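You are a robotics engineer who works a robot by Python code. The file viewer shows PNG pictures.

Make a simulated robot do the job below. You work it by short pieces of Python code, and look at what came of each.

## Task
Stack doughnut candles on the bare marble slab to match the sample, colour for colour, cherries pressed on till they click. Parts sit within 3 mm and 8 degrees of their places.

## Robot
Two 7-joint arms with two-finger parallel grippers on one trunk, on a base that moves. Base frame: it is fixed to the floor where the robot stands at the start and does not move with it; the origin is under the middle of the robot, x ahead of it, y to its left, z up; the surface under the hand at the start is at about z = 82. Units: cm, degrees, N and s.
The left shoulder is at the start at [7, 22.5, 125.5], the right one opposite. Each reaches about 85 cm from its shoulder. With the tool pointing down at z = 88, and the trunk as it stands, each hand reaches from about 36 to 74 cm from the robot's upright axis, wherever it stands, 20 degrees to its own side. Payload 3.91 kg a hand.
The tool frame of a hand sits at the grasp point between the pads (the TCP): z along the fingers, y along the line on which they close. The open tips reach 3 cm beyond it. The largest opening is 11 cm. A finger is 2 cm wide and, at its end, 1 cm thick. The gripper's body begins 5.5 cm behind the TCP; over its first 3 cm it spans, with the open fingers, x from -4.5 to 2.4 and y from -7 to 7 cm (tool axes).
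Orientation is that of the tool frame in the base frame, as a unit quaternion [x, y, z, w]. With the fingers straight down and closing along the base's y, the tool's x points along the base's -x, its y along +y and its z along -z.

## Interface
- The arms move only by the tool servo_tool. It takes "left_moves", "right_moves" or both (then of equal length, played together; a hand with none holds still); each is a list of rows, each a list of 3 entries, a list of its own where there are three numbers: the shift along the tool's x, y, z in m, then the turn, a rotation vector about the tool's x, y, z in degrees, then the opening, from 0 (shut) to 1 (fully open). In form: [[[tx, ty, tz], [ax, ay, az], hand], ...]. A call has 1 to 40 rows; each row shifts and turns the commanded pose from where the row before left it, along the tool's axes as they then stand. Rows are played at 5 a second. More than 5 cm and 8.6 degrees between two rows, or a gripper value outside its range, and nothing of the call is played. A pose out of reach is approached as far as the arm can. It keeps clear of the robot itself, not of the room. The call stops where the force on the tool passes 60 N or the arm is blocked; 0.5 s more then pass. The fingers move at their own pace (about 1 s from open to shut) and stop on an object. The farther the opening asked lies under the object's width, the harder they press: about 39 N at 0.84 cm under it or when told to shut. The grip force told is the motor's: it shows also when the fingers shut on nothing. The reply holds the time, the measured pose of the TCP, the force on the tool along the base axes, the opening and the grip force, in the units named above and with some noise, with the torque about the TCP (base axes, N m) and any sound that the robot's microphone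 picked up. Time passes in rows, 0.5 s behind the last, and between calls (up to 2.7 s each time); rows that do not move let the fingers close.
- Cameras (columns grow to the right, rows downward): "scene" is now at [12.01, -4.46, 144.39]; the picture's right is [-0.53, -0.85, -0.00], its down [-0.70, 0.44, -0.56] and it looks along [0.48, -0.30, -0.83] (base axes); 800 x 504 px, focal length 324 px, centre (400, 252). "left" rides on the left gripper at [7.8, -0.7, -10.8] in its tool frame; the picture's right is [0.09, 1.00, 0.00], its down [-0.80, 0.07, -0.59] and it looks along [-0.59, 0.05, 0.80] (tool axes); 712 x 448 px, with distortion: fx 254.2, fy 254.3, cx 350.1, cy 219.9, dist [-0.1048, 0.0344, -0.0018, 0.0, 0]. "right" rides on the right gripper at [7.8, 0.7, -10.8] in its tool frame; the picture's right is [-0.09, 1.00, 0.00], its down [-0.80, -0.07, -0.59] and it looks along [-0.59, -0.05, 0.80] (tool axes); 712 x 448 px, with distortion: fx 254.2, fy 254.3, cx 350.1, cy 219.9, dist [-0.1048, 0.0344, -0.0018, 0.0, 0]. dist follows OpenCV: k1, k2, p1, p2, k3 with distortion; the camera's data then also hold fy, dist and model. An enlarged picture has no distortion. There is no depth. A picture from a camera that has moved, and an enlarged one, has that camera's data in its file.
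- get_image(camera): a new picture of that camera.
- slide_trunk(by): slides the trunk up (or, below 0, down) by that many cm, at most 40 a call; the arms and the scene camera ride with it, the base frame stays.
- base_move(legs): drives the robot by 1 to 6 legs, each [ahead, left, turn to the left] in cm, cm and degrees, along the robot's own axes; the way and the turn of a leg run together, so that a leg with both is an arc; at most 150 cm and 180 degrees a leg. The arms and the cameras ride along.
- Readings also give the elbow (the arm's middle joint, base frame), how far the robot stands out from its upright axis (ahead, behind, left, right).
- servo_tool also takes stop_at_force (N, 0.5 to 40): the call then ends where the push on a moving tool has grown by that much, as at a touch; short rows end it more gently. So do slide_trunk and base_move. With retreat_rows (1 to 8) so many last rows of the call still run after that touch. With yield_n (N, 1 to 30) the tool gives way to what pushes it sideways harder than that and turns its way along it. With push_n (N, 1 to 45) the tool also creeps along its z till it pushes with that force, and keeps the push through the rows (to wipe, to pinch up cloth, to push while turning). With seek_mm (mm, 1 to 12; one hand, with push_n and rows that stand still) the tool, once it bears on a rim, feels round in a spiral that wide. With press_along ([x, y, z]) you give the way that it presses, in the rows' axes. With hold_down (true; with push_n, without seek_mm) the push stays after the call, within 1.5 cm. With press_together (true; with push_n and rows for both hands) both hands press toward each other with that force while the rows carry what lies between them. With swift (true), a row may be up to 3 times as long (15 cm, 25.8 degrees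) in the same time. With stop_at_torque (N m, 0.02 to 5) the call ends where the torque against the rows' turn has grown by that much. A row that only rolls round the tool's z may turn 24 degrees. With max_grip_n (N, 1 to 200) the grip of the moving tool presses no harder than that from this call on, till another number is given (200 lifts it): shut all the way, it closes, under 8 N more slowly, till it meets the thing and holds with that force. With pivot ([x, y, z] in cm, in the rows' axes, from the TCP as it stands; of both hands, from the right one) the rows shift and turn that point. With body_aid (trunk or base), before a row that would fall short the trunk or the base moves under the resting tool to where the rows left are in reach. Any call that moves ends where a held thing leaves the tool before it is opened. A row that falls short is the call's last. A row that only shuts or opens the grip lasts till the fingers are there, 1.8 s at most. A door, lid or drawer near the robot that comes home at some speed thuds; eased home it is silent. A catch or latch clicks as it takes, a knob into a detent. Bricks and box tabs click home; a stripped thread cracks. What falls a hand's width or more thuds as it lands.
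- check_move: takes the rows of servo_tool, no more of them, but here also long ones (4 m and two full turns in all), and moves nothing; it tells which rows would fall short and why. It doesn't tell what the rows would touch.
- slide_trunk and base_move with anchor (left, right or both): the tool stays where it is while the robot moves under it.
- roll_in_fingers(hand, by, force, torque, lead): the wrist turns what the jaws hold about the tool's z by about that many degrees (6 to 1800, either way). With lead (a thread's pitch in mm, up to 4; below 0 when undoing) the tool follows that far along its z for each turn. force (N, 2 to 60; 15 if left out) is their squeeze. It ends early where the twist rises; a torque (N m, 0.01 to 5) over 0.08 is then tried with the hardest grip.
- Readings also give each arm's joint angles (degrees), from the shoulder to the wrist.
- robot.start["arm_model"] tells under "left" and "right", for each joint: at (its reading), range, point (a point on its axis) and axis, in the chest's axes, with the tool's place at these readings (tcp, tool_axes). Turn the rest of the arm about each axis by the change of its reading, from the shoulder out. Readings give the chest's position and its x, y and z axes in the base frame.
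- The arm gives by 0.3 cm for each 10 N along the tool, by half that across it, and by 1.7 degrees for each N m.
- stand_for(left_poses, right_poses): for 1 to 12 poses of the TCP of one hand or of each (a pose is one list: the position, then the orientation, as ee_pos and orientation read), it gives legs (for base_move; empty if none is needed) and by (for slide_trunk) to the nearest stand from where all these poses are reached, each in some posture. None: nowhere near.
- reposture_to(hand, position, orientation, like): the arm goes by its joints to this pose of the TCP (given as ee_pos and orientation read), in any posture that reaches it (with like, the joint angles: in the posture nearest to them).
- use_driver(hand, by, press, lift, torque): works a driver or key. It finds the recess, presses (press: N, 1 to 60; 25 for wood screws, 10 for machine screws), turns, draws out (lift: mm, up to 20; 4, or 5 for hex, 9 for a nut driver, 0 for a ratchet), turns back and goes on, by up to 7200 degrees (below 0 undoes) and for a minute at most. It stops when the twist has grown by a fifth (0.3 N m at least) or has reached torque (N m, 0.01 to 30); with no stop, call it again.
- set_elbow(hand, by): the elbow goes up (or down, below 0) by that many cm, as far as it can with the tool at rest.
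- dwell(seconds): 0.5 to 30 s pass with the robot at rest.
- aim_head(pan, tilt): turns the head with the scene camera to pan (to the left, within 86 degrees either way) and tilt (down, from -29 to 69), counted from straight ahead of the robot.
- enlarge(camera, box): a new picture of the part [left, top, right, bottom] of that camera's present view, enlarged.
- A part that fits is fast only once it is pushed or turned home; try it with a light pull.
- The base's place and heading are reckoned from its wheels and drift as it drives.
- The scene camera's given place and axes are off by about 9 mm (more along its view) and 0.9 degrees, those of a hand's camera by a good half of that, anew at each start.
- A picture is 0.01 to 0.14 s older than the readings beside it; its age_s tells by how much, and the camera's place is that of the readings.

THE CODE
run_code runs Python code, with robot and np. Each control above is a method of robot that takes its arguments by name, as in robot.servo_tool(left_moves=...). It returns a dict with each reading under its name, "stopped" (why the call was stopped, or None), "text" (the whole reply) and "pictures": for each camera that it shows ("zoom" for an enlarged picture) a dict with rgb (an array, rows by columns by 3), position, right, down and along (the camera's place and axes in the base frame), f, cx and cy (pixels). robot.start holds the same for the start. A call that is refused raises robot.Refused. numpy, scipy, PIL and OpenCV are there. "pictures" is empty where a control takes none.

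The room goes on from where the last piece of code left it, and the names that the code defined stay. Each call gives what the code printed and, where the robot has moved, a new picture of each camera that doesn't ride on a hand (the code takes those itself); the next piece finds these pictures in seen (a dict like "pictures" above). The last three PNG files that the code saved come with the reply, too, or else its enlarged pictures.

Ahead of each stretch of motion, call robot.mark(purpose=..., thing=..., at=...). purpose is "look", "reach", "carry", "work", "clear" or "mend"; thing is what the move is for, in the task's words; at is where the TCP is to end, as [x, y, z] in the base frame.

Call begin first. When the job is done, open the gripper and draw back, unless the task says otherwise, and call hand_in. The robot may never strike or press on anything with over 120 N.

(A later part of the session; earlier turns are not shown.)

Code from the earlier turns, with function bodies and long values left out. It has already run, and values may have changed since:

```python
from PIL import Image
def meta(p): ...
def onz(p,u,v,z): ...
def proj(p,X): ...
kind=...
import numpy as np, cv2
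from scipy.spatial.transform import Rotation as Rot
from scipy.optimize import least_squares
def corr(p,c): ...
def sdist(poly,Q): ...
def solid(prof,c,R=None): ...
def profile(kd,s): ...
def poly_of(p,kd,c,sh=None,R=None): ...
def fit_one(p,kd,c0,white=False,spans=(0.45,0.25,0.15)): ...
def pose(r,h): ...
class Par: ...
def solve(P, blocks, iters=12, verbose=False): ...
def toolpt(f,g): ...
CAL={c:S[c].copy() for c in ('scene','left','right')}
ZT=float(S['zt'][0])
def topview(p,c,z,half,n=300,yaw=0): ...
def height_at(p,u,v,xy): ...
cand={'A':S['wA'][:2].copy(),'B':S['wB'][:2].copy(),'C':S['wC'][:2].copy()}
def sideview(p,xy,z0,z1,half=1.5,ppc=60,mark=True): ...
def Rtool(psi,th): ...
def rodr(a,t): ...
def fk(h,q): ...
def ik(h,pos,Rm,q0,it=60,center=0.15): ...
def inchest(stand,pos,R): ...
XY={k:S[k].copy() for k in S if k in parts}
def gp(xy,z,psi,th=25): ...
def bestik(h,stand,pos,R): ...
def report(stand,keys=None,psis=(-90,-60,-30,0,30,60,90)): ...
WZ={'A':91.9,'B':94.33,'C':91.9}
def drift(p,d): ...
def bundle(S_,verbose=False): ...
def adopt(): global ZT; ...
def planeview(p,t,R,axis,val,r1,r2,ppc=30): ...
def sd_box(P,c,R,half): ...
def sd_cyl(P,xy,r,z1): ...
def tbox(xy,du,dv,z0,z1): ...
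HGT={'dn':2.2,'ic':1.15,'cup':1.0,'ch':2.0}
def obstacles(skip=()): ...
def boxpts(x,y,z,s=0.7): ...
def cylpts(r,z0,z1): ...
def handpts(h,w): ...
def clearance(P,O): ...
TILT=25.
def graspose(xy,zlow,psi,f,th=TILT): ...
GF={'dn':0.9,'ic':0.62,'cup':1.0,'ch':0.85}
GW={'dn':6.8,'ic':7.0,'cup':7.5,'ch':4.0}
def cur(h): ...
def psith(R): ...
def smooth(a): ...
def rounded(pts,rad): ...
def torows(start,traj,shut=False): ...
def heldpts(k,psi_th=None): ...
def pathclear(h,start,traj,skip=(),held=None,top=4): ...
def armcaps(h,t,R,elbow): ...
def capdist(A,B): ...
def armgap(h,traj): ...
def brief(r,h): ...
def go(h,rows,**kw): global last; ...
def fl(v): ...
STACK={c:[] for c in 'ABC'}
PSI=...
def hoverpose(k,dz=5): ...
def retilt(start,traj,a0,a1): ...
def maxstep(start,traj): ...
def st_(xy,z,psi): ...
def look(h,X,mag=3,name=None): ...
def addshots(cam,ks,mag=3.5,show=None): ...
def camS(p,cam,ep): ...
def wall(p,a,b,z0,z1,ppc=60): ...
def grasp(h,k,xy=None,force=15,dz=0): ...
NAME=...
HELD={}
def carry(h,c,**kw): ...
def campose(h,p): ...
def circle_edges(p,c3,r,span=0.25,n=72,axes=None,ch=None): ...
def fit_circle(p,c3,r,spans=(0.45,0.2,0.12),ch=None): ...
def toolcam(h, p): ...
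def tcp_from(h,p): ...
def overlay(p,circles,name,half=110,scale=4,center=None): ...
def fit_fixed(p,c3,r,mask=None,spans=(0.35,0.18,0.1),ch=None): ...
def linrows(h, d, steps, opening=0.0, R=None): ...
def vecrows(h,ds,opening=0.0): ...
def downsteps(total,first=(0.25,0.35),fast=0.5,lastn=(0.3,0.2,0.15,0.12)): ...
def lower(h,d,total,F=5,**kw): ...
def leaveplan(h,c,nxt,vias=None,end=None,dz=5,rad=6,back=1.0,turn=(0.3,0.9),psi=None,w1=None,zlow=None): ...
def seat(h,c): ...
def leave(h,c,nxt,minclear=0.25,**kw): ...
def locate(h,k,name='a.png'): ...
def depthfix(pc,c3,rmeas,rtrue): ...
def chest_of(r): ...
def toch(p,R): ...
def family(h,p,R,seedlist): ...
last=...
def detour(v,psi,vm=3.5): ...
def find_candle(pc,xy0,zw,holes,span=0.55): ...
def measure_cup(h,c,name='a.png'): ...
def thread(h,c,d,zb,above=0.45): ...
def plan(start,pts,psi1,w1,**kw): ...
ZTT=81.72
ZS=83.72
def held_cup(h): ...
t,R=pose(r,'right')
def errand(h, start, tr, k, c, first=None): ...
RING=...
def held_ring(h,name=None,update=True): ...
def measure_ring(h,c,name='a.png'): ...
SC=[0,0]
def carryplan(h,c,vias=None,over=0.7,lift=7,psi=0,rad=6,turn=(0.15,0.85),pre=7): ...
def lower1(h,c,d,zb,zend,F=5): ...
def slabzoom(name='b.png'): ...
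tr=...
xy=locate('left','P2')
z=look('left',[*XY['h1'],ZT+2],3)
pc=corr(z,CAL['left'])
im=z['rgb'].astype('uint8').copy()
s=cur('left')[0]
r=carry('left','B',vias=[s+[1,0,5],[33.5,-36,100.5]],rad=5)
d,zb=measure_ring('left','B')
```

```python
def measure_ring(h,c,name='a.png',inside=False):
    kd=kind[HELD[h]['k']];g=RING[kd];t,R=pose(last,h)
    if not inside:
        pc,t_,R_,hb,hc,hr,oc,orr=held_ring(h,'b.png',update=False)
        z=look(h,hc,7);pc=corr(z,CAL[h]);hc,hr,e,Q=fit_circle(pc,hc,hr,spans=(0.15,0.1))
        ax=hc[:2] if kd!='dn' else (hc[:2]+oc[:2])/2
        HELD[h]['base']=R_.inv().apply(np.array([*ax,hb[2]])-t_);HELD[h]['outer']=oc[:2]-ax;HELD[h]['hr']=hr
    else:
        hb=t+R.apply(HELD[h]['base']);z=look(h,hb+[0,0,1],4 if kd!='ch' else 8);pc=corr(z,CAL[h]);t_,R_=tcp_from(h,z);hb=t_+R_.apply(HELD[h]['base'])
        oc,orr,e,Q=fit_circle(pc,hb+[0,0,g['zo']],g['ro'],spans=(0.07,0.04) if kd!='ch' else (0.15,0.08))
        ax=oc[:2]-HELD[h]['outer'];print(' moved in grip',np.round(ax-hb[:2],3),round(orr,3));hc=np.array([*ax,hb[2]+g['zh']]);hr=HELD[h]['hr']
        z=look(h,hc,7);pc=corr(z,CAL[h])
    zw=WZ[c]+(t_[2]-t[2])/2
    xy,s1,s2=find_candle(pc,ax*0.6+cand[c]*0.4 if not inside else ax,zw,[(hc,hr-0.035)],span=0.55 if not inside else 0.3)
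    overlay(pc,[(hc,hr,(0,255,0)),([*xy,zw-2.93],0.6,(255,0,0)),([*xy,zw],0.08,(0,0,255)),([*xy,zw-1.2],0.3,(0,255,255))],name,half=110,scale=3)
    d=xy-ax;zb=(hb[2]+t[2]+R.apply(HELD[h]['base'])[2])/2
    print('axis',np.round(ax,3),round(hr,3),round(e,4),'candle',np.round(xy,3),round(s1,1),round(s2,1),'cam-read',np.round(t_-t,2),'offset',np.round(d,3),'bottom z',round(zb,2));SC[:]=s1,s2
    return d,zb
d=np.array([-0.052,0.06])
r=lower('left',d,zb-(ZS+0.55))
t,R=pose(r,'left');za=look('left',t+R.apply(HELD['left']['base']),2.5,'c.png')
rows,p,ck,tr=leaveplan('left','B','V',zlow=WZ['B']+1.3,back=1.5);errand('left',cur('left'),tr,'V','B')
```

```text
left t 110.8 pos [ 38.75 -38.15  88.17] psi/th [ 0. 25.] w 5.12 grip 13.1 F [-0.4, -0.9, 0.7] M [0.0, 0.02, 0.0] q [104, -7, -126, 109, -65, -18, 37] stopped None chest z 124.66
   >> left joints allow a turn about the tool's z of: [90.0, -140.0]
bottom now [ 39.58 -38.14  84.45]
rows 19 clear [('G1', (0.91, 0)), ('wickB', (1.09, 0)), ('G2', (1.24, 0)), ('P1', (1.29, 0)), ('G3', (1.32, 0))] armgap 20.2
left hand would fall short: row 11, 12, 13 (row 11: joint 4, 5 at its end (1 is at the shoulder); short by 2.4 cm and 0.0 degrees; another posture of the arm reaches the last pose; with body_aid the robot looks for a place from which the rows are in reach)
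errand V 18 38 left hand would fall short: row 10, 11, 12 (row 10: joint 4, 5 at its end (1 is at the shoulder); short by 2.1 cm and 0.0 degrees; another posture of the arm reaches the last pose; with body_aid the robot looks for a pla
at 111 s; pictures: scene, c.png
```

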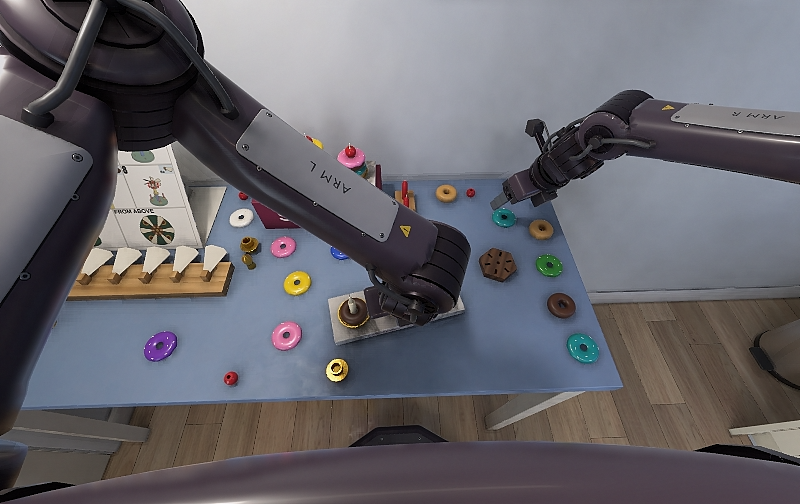

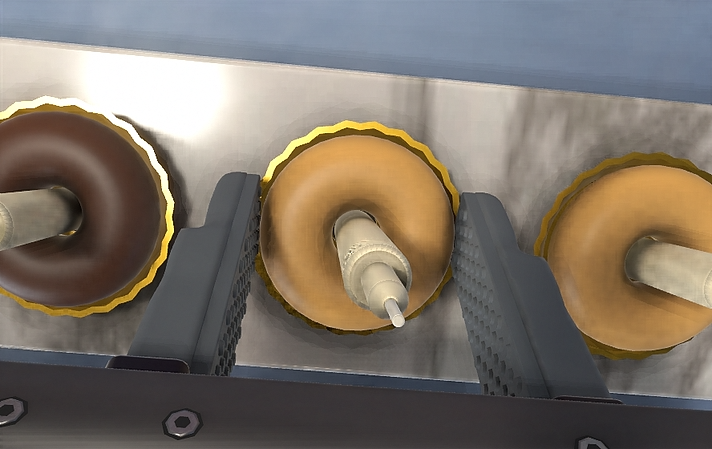

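```python
s=cur('left')[0]
for psi in (0,-15):
    PSI['V']=psi;kw=dict(vias=[[s[0]-1,s[1],100.2],[42,-27,98],[45,-12,93.5]],dz=4.5)
    rows,p,ck,tr=leaveplan('left','B','V',**kw)
    g=graspose(XY['V'],ZTT+0.1,psi,GF['ic']);R=Rtool(psi,TILT);pc_=graspose(cand['B'],WZ['B']+0.8,0,GF['ic'])
    t2=plan((g,R,5),[g+[0,0,5],[45,-12,92.5],[41,-28,99.5],pc_],0,5,rad=6)
    ch=tr[1::2]+[tr[-1],(g,R,5)]+t2
    print(len(ch),robot.check_move(left_moves=torows(cur('left'),ch))['text'][:200])
```

```text
rows 18 clear [('G1', (0.92, 0)), ('wickB', (1.08, 0)), ('G2', (1.25, 0)), ('P1', (1.29, 0)), ('C3', (1.32, 0))] armgap 20.4
every row is in reach
26 every row is in reach
rows 18 clear [('G1', (0.92, 0)), ('wickB', (1.08, 0)), ('G2', (1.25, 0)), ('P1', (1.29, 0)), ('C3', (1.32, 0))] armgap 20.4
every row is in reach
26 every row is in reach
at 111 s; pictures: scene
```

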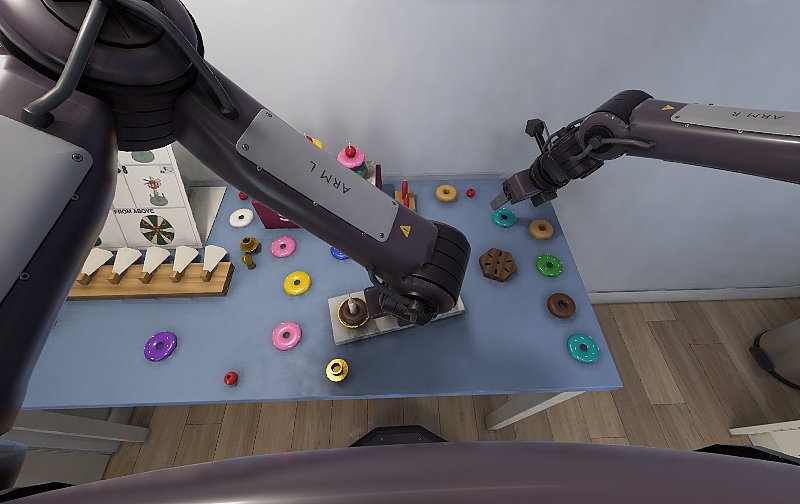

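```python
PSI['V']=0
r=leave('left','B','V',**kw)
xy=locate('left','V')
zz=slabzoom()
z=look('left',[*XY['K1'],ZT+.3],6);pc=corr(z,CAL['left']);c,Q,res=fit_one(pc,'ic',[*XY['K1'],ZT],spans=(0.2,0.1));print(c)
im=sideview(pc,c[:2],ZTT-4,ZTT+4,3.5,100,mark=False);Image.fromarray(np.vstack([z['rgb'].astype('uint8')[:,:700],im[:,:700]])).save('c.png');print(meta(z))
```

```text
rows 18 clear [('G1', (0.92, 0)), ('wickB', (1.08, 0)), ('G2', (1.25, 0)), ('P1', (1.29, 0)), ('C3', (1.32, 0))] armgap 20.4
every row is in reach
left t 116.0 pos [42.73  5.55 89.58] psi/th [-0.1 24.7] w 7.05 grip 0.1 F [0.2, -0.1, 0.2] M [0.04, -0.02, 0.0] q [96, 112, -120, 129, -46, -27, -73] stopped None chest z 124.74
   >> left joints allow a turn about the tool's z of: [100.0, -260.0]
aim [42.89  5.5  89.68]
V seen [43.4   5.51] map [43.51  5.5 ] cam-read [0.05 0.12 0.13] (90, np.float64(0.89), np.float64(0.89))
[ 39.35178382 -17.16668472  81.95993509]
{'position': [45.27, 6.34, 102.81], 'right': [0.0799, -0.9962, 0.0363], 'down': [-0.9765, -0.0709, 0.2036], 'along': [-0.2002, -0.0517, -0.9784], 'f': 1338.5, 'cx': -970.7, 'cy': 20.3, 'age_s': 0.025}
at 116 s; pictures: scene, a.png, b.png, c.png
```

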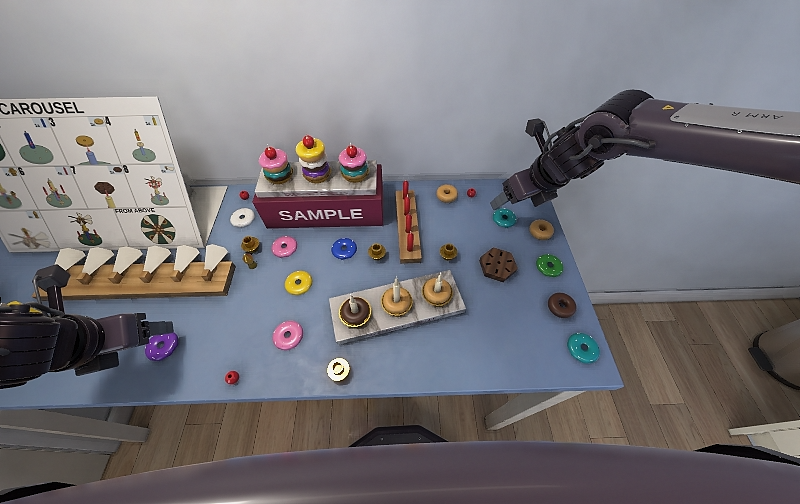

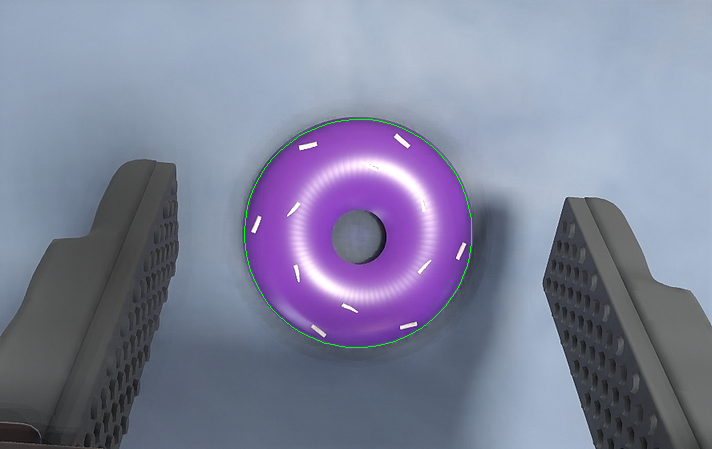

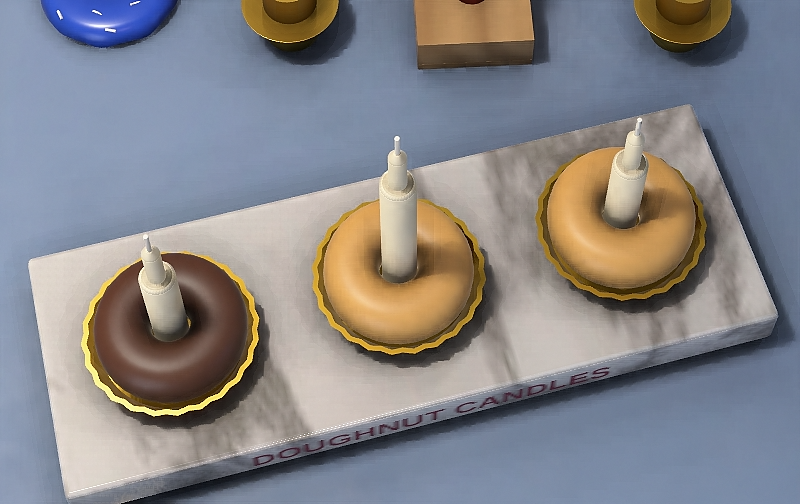

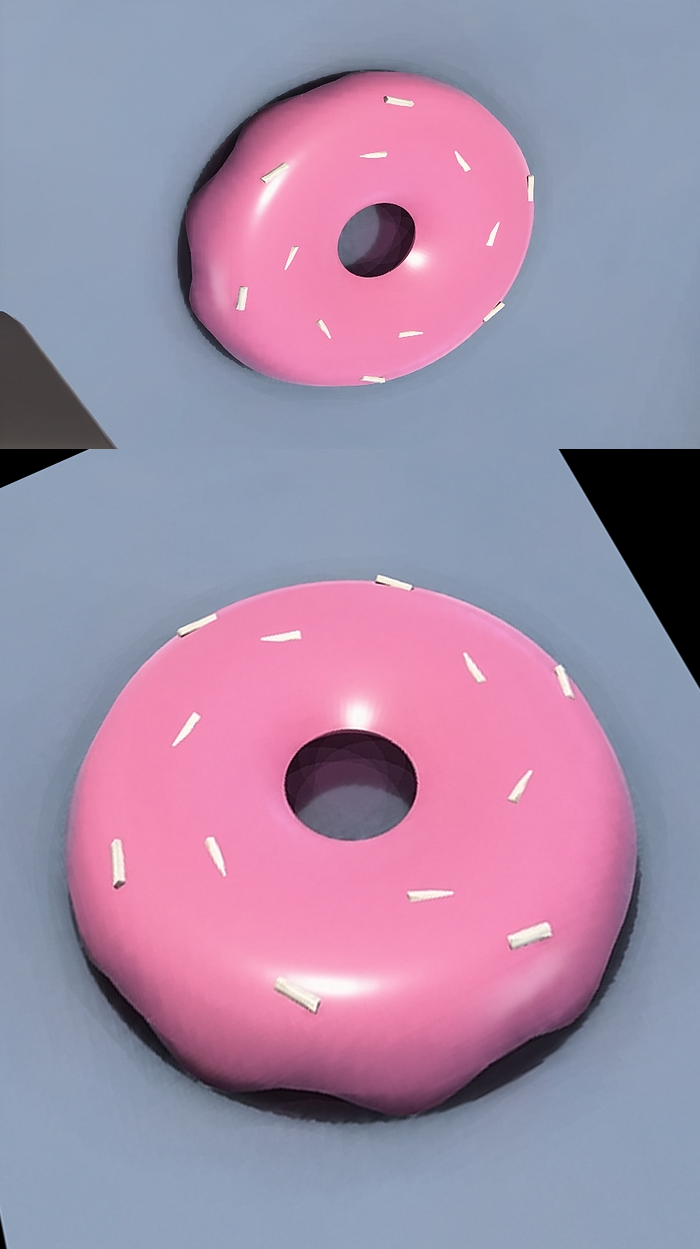

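```python
RING['ic']=dict(zh=0.65,rh=0.66,zo=0.3,ro=2.82);HGT['ic']=1.1
def grasp_flat(h,k,xy,force=12,under=0.08,F=2.5):
    kd=kind[k];R=Rtool(PSI[k],TILT);p=graspose(xy,ZTT-under,PSI[k],GF[kd]);s=cur(h);s=(s[0],s[1],GW[kd]);tot=s[0][2]-p[2]
    st=downsteps(tot,first=(0.3,0.5),lastn=(0.3,0.18,0.12,0.1));zs_=s[0][2]-np.cumsum(st);tr=[]
    rv=(s[1].inv()*R).as_rotvec()
    for i,z_ in enumerate(zs_):
        a=smooth((i+1)/4);tr.append((np.array([*(s[0][:2]+(p[:2]-s[0][:2])*a),z_]),s[1]*Rot.from_rotvec(rv*a),GW[kd]))
    print('clear',pathclear(h,s,tr,skip=(k,)))
    robot.mark(purpose="reach",thing=NAME[k],at=fl(p))
    r=go(h,torows(s,tr),stop_at_force=F);print('aim',np.round(p,2),'low corner',round(r[h+'_ee_pos'][2]-3.12,2))
    return r
def close(h,k,xy,force=12,lift=0.0):
    r=go(h,vecrows(h,[[0,0,lift]],GW[kind[k]]/11)*(lift!=0)+[[[0,0,0],[0,0,0],0.0]],max_grip_n=force)
    t,R=pose(r,h);HELD[h]=dict(k=k,base=R.inv().apply(np.array([*xy,ZTT])-t),up=R.inv().apply([0,0,1]));return r
r=grasp_flat('left','V',xy)
z=look('left',[*xy,ZT],3.2,'a.png');print(tcp_from('left',z)[0])
```

```text
clear [('rack', (7.34, 12)), ('blades', (8.84, 12)), ('board', (19.57, 11)), ('plate', (19.65, 11))]
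left t 119.0 pos [42.73  5.51 85.1 ] psi/th [-0.  25.3] w 7.05 grip 0.2 F [0.2, -0.3, 0.5] M [0.01, 0.03, -0.01] q [86, 106, -124, 124, -31, -28, -76] stopped stopped in row 12 (left hand): the force on the tool changed by as much as was asked; the commanded pose now lies on the row's line, as far along as the tool got chest z 124.94
   >> left joints allow a turn about the tool's z of: [100.0, -270.0]
   >> stopped in row 12 (left hand): the force on the tool changed by as much as was asked; the commanded pose now lies on the row's line, as far along as the tool got
aim [42.73  5.4  84.76] low corner 81.98
[42.83068526  5.62006701 85.16092781]
at 119 s; pictures: scene, a.png
```

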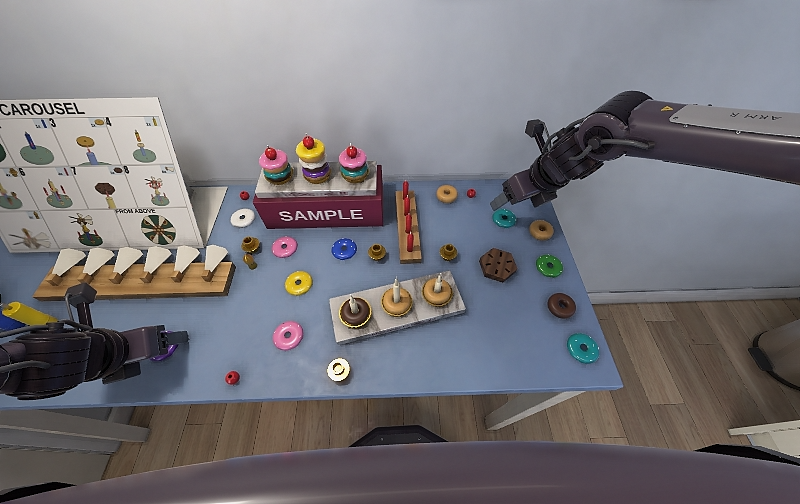

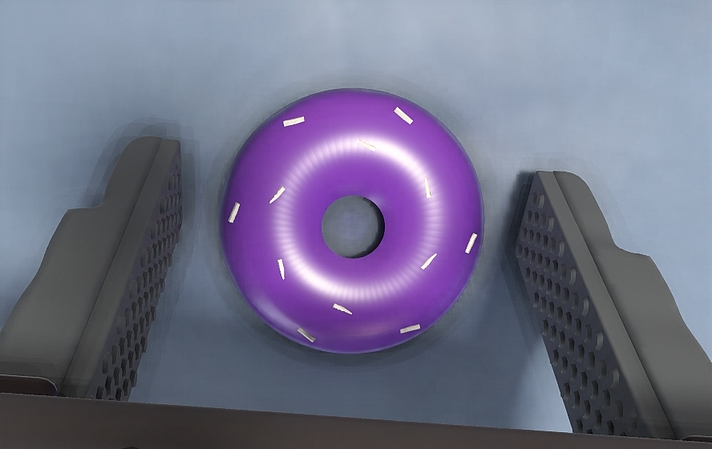

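```python
r=close('left','V',xy)
out=held_ring('left','a.png')
```

```text
left t 120.5 pos [42.78  5.48 85.11] psi/th [ 0.4 25.4] w 5.6 grip 9.5 F [0.1, -0.7, -0.5] M [-0.01, 0.01, -0.02] q [86, 106, -124, 124, -30, -28, -75] stopped None chest z 124.94
   >> left joints allow a turn about the tool's z of: [100.0, -270.0]
 ring: hole [43.593  5.476 82.283] 0.66 0.0014 outer [43.599  5.474 81.933] 2.817 0.0028 pred [43.46  5.41 81.63] hole-outer [-0.006  0.002]
at 121 s; pictures: scene, a.png
```

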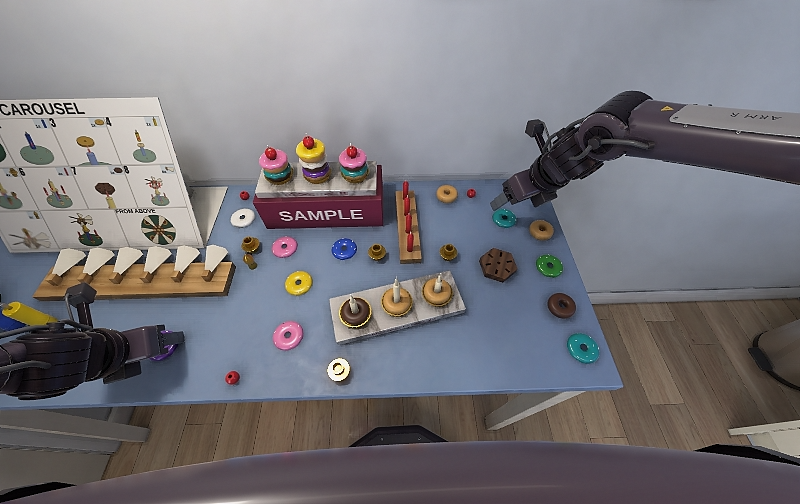

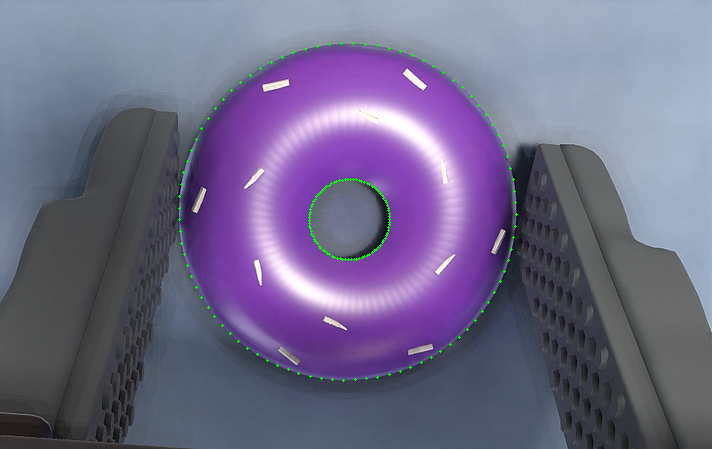

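```python
s=cur('left')[0]
r=carry('left','B',vias=[s+[0,0,5],[45,-12,92.5],[41,-29,99.8]])
print(r['left_width'])
d,zb=measure_ring('left','B')
```

```text
rows 16 clear [('wickB', (1.04, 14)), ('neckB', (1.87, 15)), ('wickA', (3.69, 11)), ('stemB', (3.69, 15))] armgap 20.3
every row is in reach
left t 124.8 pos [ 38.78 -38.33  97.98] psi/th [-0.1 24.8] w 5.6 grip 8.8 F [0.1, 0.1, 0.3] M [0.0, 0.0, 0.01] q [118, -3, -117, 116, -69, -6, 38] stopped None chest z 125.42
   >> left joints allow a turn about the tool's z of: [140.0, -140.0]
aim [ 38.87 -38.16  98.3 ]
5.6
 ring: hole [ 39.498 -38.292  95.374] 0.659 0.0022 outer [ 39.518 -38.275  95.024] 2.79 0.0122 pred [ 39.5  -38.28  94.72] hole-outer [-0.02  -0.017]
axis [ 39.497 -38.293] 0.659 0.0008 candle [ 39.532 -38.162] 12.4 5.5 cam-read [0.05 0.02 0.14] offset [0.035 0.131] bottom z 94.65
at 125 s; pictures: scene, b.png, a.png
```

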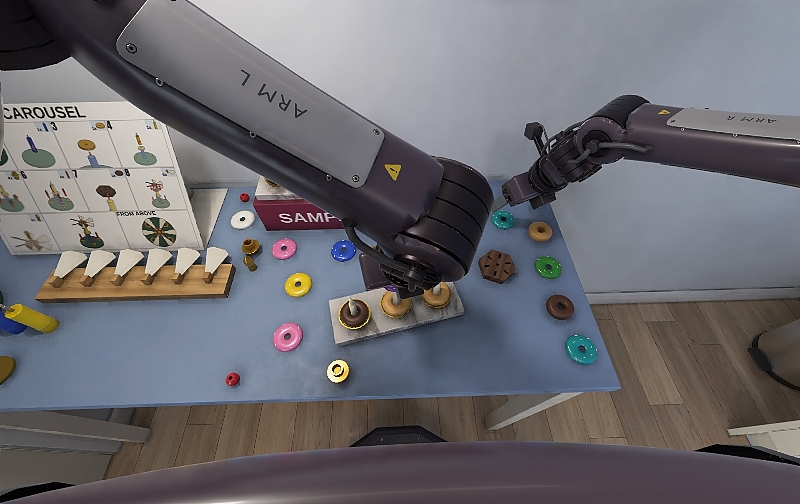

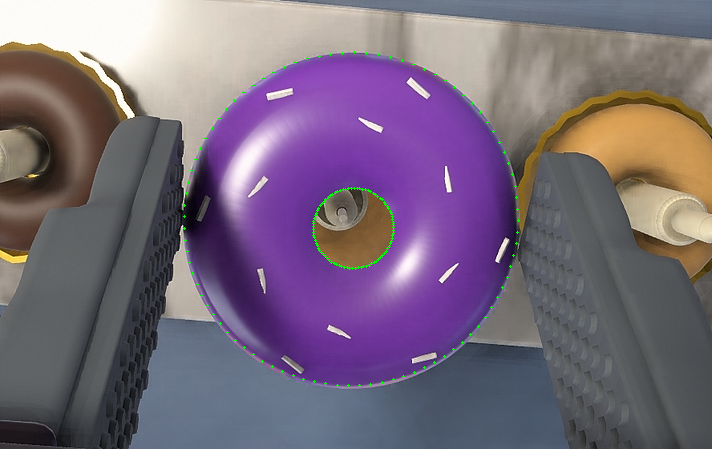

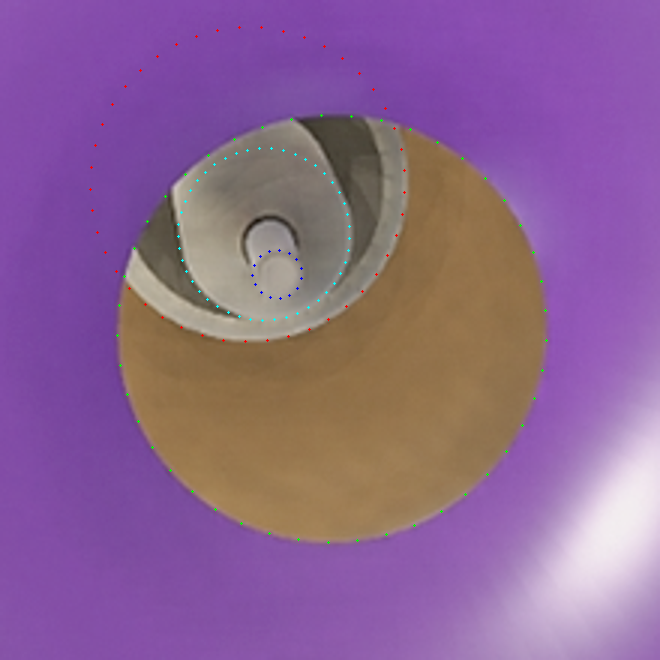

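```python
def measure_in(h,c,name='a.png'):
    kd=kind[HELD[h]['k']];g=RING[kd];t,R=pose(last,h);hb=t+R.apply(HELD[h]['base'])
    z=look(h,hb+[0,0,g['zh']],7);pc=corr(z,CAL[h]);t_,R_=tcp_from(h,z);hb=t_+R_.apply(HELD[h]['base']);ax=hb[:2];hc=hb+[0,0,g['zh']];hr=HELD[h]['hr']
    Q=circle_edges(pc,hc,hr,0.08);X=np.array([onz(pc,u,v,hc[2]) for u,v in Q])[:,:2];f=least_squares(lambda x:np.linalg.norm(X-x,axis=1)-hr,ax,loss='cauchy',f_scale=0.008)
    zw=WZ[c]+(t_[2]-t[2])/2
    xy,s1,s2=find_candle(pc,ax,zw,[(hc,hr-0.035)],span=0.3)
    overlay(pc,[(hc,hr,(0,255,0)),([*xy,zw-2.93],0.6,(255,0,0)),([*xy,zw],0.08,(0,0,255)),([*xy,zw-1.2],0.3,(0,255,255))],name,half=110,scale=3)
    d=xy-ax;zb=(hb[2]+t[2]+R.apply(HELD[h]['base'])[2])/2
    print('hole shift',np.round(f.x-ax,3),int((abs(f.fun)<0.012).sum()),'candle',np.round(xy,3),round(s1,1),round(s2,1),'cam-read',np.round(t_-t,2),'offset',np.round(d,3),'bottom z',round(zb,2));SC[:]=s1,s2
    return d,zb
def seat(h,c):
    k=HELD[h]['k'];n=len(STACK[c]);kd=kind[k]
    return ZS+{'cup':0,'dn':0.25+2.45*((n-1)//2),'ic':0.25+2.45*((n-1)//2+1)-1.1,'ch':WZ[c]-2.83-ZS}[kd]
thread('left','B',d,zb,above=0.0)
d,zb=measure_in('left','B')
assert np.linalg.norm(d)<0.15 and SC[0]>1.5*SC[1]
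print('seat',seat('left','B'))
r=lower('left',d,zb-seat('left','B'),F=4)
t,R=pose(r,'left');za=look('left',t+R.apply(HELD['left']['base']),2.5,'c.png');print(tcp_from('left',za)[0])
```

```text
left t 125.9 pos [ 38.88 -38.28  94.72] psi/th [-0.1 24.8] w 5.6 grip 9.2 F [-0.6, -0.3, -0.9] M [0.01, 0.01, 0.02] q [113, -5, -120, 114, -68, -10, 38] stopped None chest z 125.42
   >> left joints allow a turn about the tool's z of: [110.0, -140.0]
hole shift [ 0.002 -0.002] 72 candle [ 39.458 -38.111] 19.2 7.3 cam-read [-0.11  0.11 -0.02] offset [0.023 0.041] bottom z 91.31
seat 85.32
left t 130.1 pos [ 38.87 -38.09  88.97] psi/th [-0.1 24.8] w 5.6 grip 9.3 F [-0.1, -0.5, 0.5] M [-0.01, 0.05, 0.0] q [103, -7, -125, 108, -66, -18, 36] stopped stopped in row 16 (left hand): the force on the tool changed by as much as was asked; the commanded pose now lies on the row's line, as far along as the tool got chest z 125.65
   >> left joints allow a turn about the tool's z of: [90.0, -140.0]
   >> stopped in row 16 (left hand): the force on the tool changed by as much as was asked; the commanded pose now lies on the row's line, as far along as the tool got
bottom now [ 39.54 -38.07  85.57]
[ 38.80321697 -38.07934967  88.98369522]
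at 130 s; pictures: scene, a.png, c.png
```

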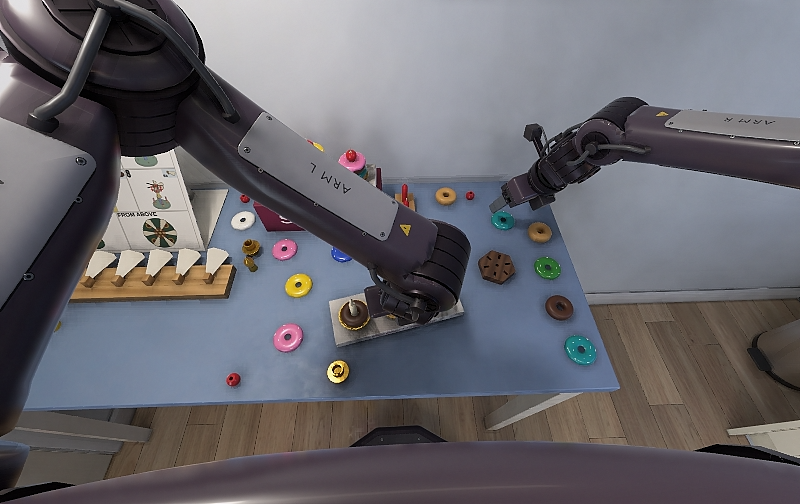

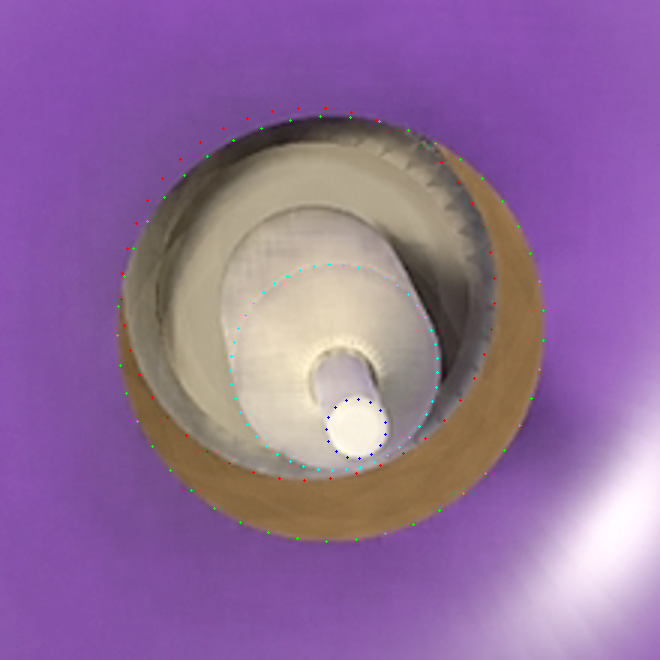

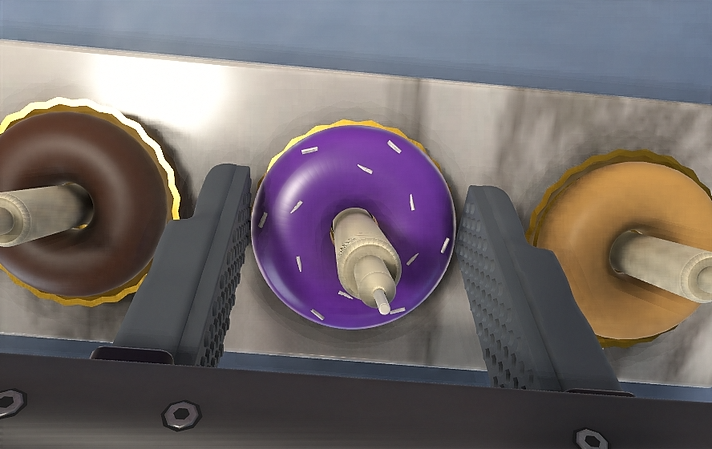

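```python
s=cur('left')[0];R=Rtool(PSI['W'],TILT);gW=graspose(XY['W'],ZTT+0.25,PSI['W'],GF['ic']);pre=gW+R.apply([0,0,-12]);print(pre)
kw=dict(vias=[[s[0]-1,s[1],100.5],[52,-19,99.5]],end=pre)
rows,p,ck,tr=leaveplan('left','B','W',**kw)
t2=plan(tr[-1],[gW],PSI['W'],7.0);print(pathclear('left',tr[-1],t2,skip=('W',),top=6))
print(robot.check_move(left_moves=torows(cur('left'),tr+t2))['text'])
r=leave('left','B','W',**kw)
zz=slabzoom()
xy=locate('right','T2')
```

```text
[65.64597492 -7.69181232 95.96610415]
rows 17 clear [('P2', (0.58, 0)), ('C3', (1.18, 0)), ('P1', (1.31, 0)), ('wickB', (1.55, 0)), ('G1', (1.68, 0))] armgap 20.6
every row is in reach
[('sbox', (0.63, 5)), ('board', (0.84, 4)), ('sslab', (1.67, 6)), ('plate', (1.82, 6)), ('h4', (2.52, 6)), ('blades', (3.51, 5))]
every row is in reach
rows 17 clear [('P2', (0.58, 0)), ('C3', (1.18, 0)), ('P1', (1.31, 0)), ('wickB', (1.55, 0)), ('G1', (1.68, 0))] armgap 20.6
every row is in reach
left t 135.1 pos [65.77 -7.91 95.87] psi/th [-11.1  25.2] w 7.01 grip 0.0 F [0.9, 0.0, 0.5] M [-0.01, -0.01, -0.06] q [104, 59, -120, 92, -50, -8, -56] stopped None chest z 125.8
   >> left joints allow a turn about the tool's z of: [120.0, -240.0]
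aim [65.65 -7.69 95.97]
T2 seen [ 54.77 -68.55] map [ 55.02 -68.44] cam-read [ 0.08 -0.04  0.09] (90, np.float64(-0.14), np.float64(0.38))
at 135 s; pictures: scene, b.png, a.png
```

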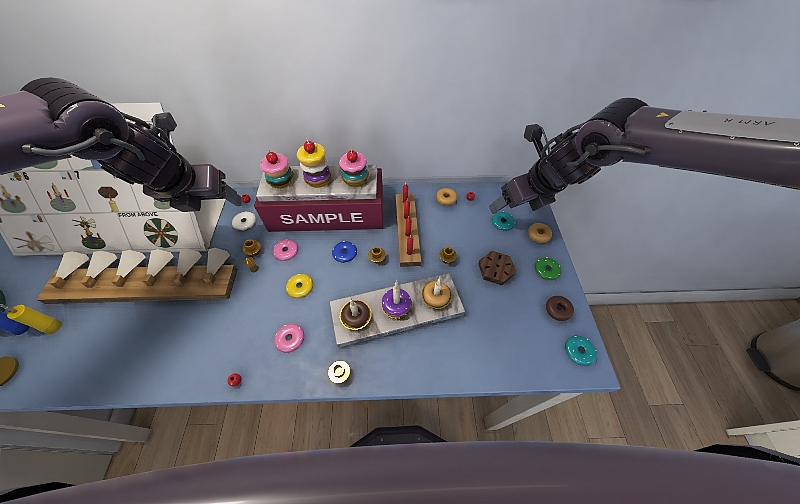

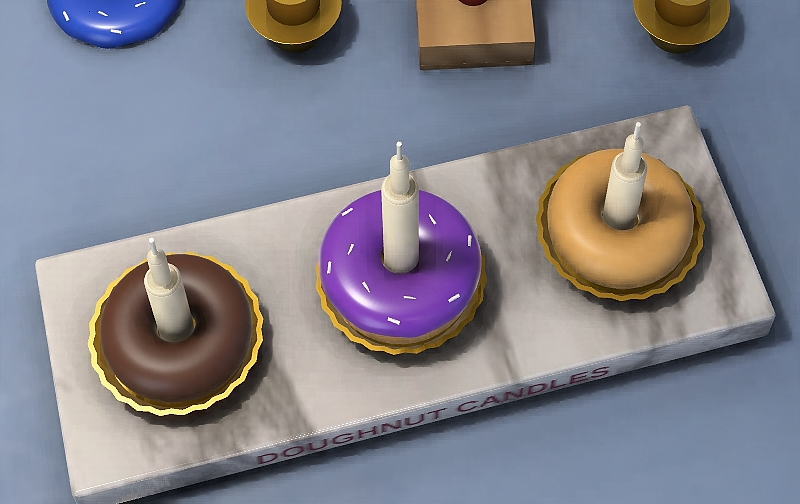

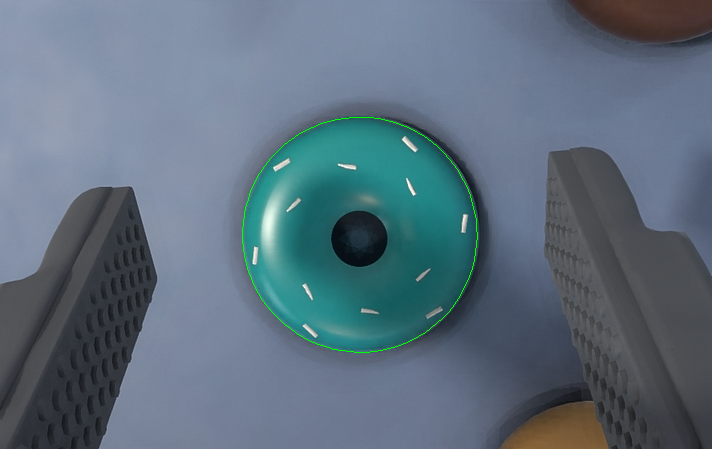

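```python
def pick_ic(h,k,xy,under=0.0):
    r=grasp_flat(h,k,xy,under=under);assert r[h+'_ee_pos'][2]<85.3,'too high'
    r=close(h,k,xy);assert 5.35<r[h+'_width']<5.8,'width'
    out=held_ring(h,'c.png');assert np.linalg.norm(out[4][:2]-out[6][:2])<0.06
pick_ic('right','T2',xy)
r=carry('right','C')
d,zb=measure_ring('right','C')
```

```text
clear [('P4', (2.1, 13)), ('C2', (3.14, 7)), ('hexa', (3.98, 13)), ('green', (6.86, 13))]
right t 138.5 pos [ 54.16 -68.61  85.16] psi/th [10.1 25.1] w 6.96 grip 0.1 F [0.6, -0.2, 1.4] M [0.06, -0.01, 0.0] q [88, 47, -120, 80, -34, -2, -78] stopped stopped in row 14 (right hand): the force on the tool changed by as much as was asked; the commanded pose now lies on the row's line, as far along as the tool got chest z 125.8
   >> right joints allow a turn about the tool's z of: [360.0, -110.0]
   >> stopped in row 14 (right hand): the force on the tool changed by as much as was asked; the commanded pose now lies on the row's line, as far along as the tool got
aim [ 54.08 -68.62  84.84] low corner 82.04
right t 140.1 pos [ 54.2  -68.63  85.15] psi/th [10.1 25.1] w 5.57 grip 11.1 F [0.1, 0.4, -0.7] M [-0.01, 0.02, 0.0] q [88, 47, -120, 80, -34, -2, -78] stopped None chest z 125.8
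   >> right joints allow a turn about the tool's z of: [360.0, -110.0]
 ring: hole [ 54.825 -68.482  82.342] 0.656 0.0018 outer [ 54.823 -68.483  81.992] 2.815 0.0034 pred [ 54.7  -68.49  81.69] hole-outer [0.002 0.001]
rows 12 clear [('wickC', (1.09, 10)), ('neckC', (1.88, 11)), ('P4', (2.61, 0)), ('C2', (3.38, 0))] armgap 31.7
every row is in reach
right t 142.9 pos [ 38.94 -46.23  95.65] psi/th [-0.2 24.8] w 5.57 grip 10.4 F [0.2, 0.2, 0.2] M [0.01, -0.03, 0.0] q [98, 36, -111, 128, -67, -28, -14] stopped None chest z 125.86
   >> right joints allow a turn about the tool's z of: [190.0, -170.0]
aim [ 38.79 -46.19  95.91]
 ring: hole [ 39.588 -46.22   92.942] 0.659 0.0013 outer [ 39.605 -46.218  92.592] 2.784 0.017 pred [ 39.59 -46.22  92.29] hole-outer [-0.017 -0.002]
axis [ 39.589 -46.222] 0.659 0.001 candle [ 39.445 -46.203] 15.9 7.1 cam-read [ 0.04 -0.02  0.08] offset [-0.144  0.018] bottom z 92.26
at 143 s; pictures: scene, c.png, b.png, a.png
```

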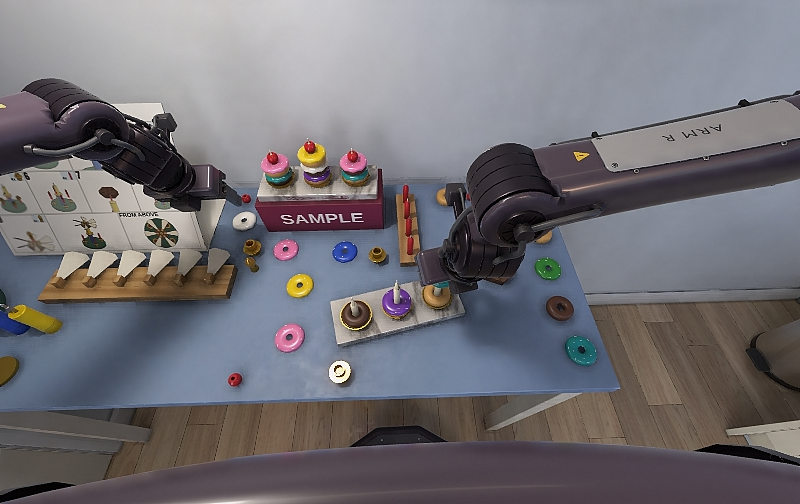

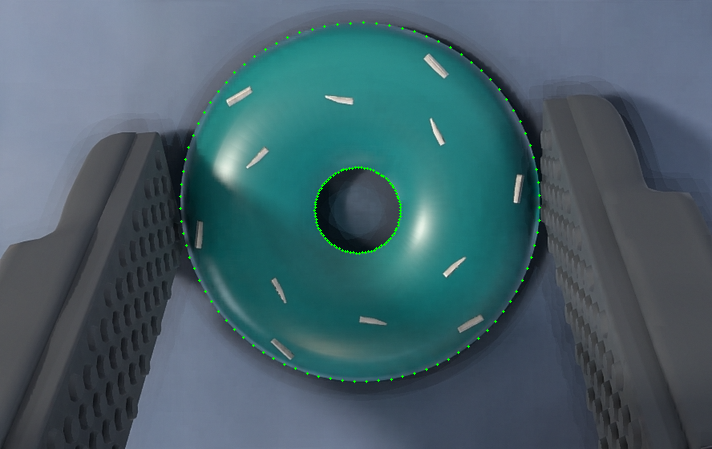

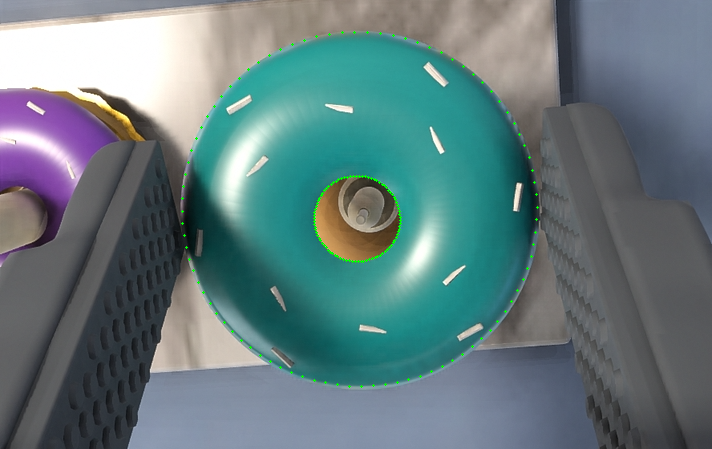

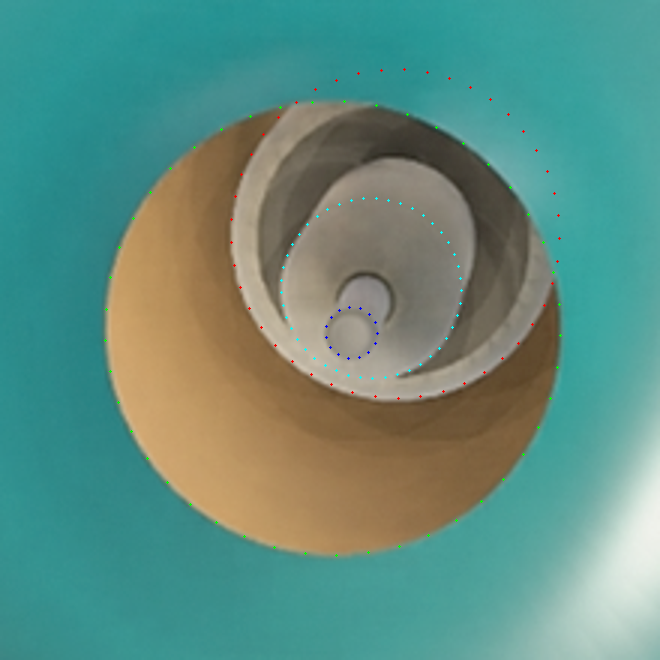

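```python
def put_ic(h,c,d,zb,extra=0.1):
    thread(h,c,d,zb,above=0.0)
    d,zb=measure_in(h,c)
    assert np.linalg.norm(d)<0.16 and SC[0]>1.5*SC[1]
    print('seat',seat(h,c))
    r=lower(h,d,zb-seat(h,c)-extra,F=4)
    t,R=pose(r,h);za=look(h,t+R.apply(HELD[h]['base']),2.5,'c.png');return r
r=put_ic('right','C',d,zb)
s=cur('right')[0]
for psi in (0,20,-20):
    PSI['T1']=psi;kw=dict(vias=[[s[0]-2,s[1],96.5],[31,-60,92.5]],dz=4)
    rows,p,ck,tr=leaveplan('right','C','T1',**kw)
    g=graspose(XY['T1'],ZTT+0.3,psi,GF['ic']);R=Rtool(psi,TILT);pc_=graspose(cand['A'],WZ['A']+1.0,0,GF['ic'])
    t2=plan((g,R,5),[g+[0,0,4],[31,-56,91],[32,-38,96.5],pc_],0,5,rad=6)
    ch=tr+[(g+[0,0,2],R,5),(g,R,5)]+t2+[(pc_-[0,0,7],Rtool(0,TILT),5)]
    print(psi,len(ch),robot.check_move(right_moves=torows(cur('right'),ch))['text'][:200])
```

```text
right t 144.0 pos [ 38.75 -46.16  92.53] psi/th [-0.2 24.7] w 5.57 grip 10.3 F [-0.6, -0.6, -0.5] M [0.01, -0.01, 0.02] q [94, 35, -114, 125, -63, -33, -17] stopped None chest z 125.86
   >> right joints allow a turn about the tool's z of: [200.0, -170.0]
hole shift [ 0.001 -0.001] 68 candle [ 39.379 -46.184] 17.7 7.2 cam-read [ 0.03  0.01 -0.02] offset [-0.006 -0.059] bottom z 89.08
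seat 85.32
right t 146.5 pos [ 38.71 -46.03  88.9 ] psi/th [-0.4 24.8] w 5.57 grip 10.3 F [1.2, -2.7, 0.3] M [0.0, -0.02, -0.01] q [90, 34, -117, 122, -58, -38, -22] stopped None chest z 125.86
   >> right joints allow a turn about the tool's z of: [210.0, -160.0]
bottom now [ 39.32 -46.02  85.47]
rows 13 clear [('P1', (0.59, 0)), ('V', (1.08, 0)), ('P2', (1.16, 0)), ('G2', (1.57, 0)), ('wickC', (1.66, 3))] armgap 32.2
every row is in reach
0 30 every row is in reach
rows 13 clear [('P1', (0.59, 0)), ('V', (1.08, 0)), ('P2', (1.16, 0)), ('G2', (1.58, 0)), ('wickC', (1.66, 3))] armgap 32.2
every row is in reach
20 30 every row is in reach
rows 13 clear [('P1', (0.59, 0)), ('V', (1.08, 0)), ('P2', (1.16, 0)), ('G2', (1.57, 0)), ('wickC', (1.67, 3))] armgap 32.2
every row is in reach
-20 30 every row is in reach
at 146 s; pictures: scene, a.png, c.png
```

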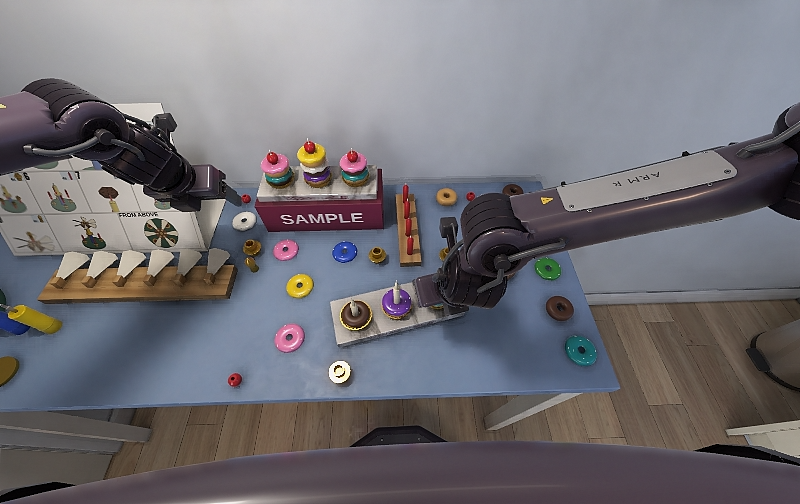

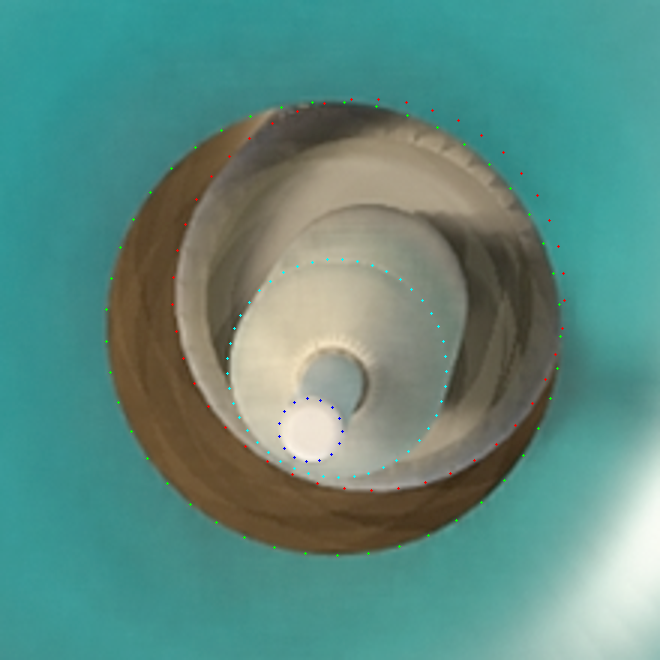

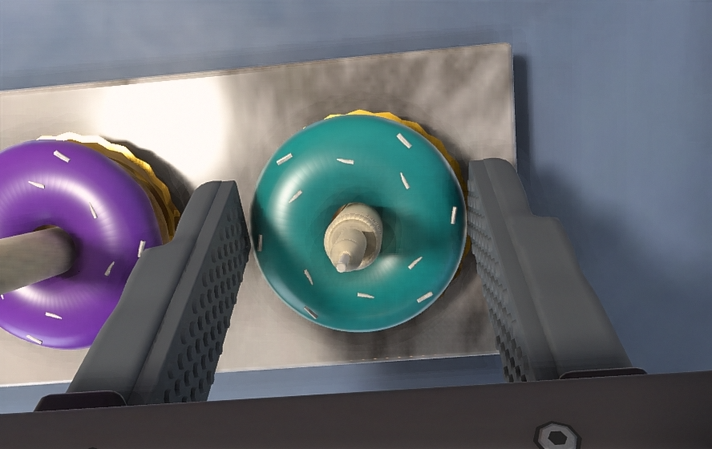

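```python
PSI['T1']=0
r=leave('right','C','T1',**kw)
xy=locate('right','T1');zz=slabzoom()
g=graspose(xy,ZTT+0.3,0,GF['ic']);R=Rtool(0,TILT)
t2=plan((g,R,5),[g+[0,0,4],[31,-56,91],[32,-38,96.5],pc_],0,5,rad=6)
ch=[(g+[0,0,x],R,5) for x in (3,2,1,0)]+t2+[(pc_-[0,0,7],R,5)]
print(robot.check_move(right_moves=torows(cur('right'),ch))['text'][:200])
```

```text
rows 13 clear [('P1', (0.59, 0)), ('V', (1.08, 0)), ('P2', (1.16, 0)), ('G2', (1.57, 0)), ('wickC', (1.66, 3))] armgap 32.2
every row is in reach
right t 149.8 pos [ 22.48 -69.16  89.13] psi/th [ 0.  25.1] w 6.96 grip 0.1 F [0.2, -0.6, 0.1] M [0.02, -0.03, 0.02] q [89, 114, -126, 136, -35, -24, -99] stopped None chest z 126.18
   >> right joints allow a turn about the tool's z of: [280.0, -70.0]
aim [ 22.34 -68.94  89.18]
T1 seen [ 22.75 -68.81] map [ 22.96 -68.94] cam-read [ 0.04  0.19 -0.09] (90, np.float64(-0.66), np.float64(0.66))
every row is in reach
at 150 s; pictures: scene, a.png, b.png
```

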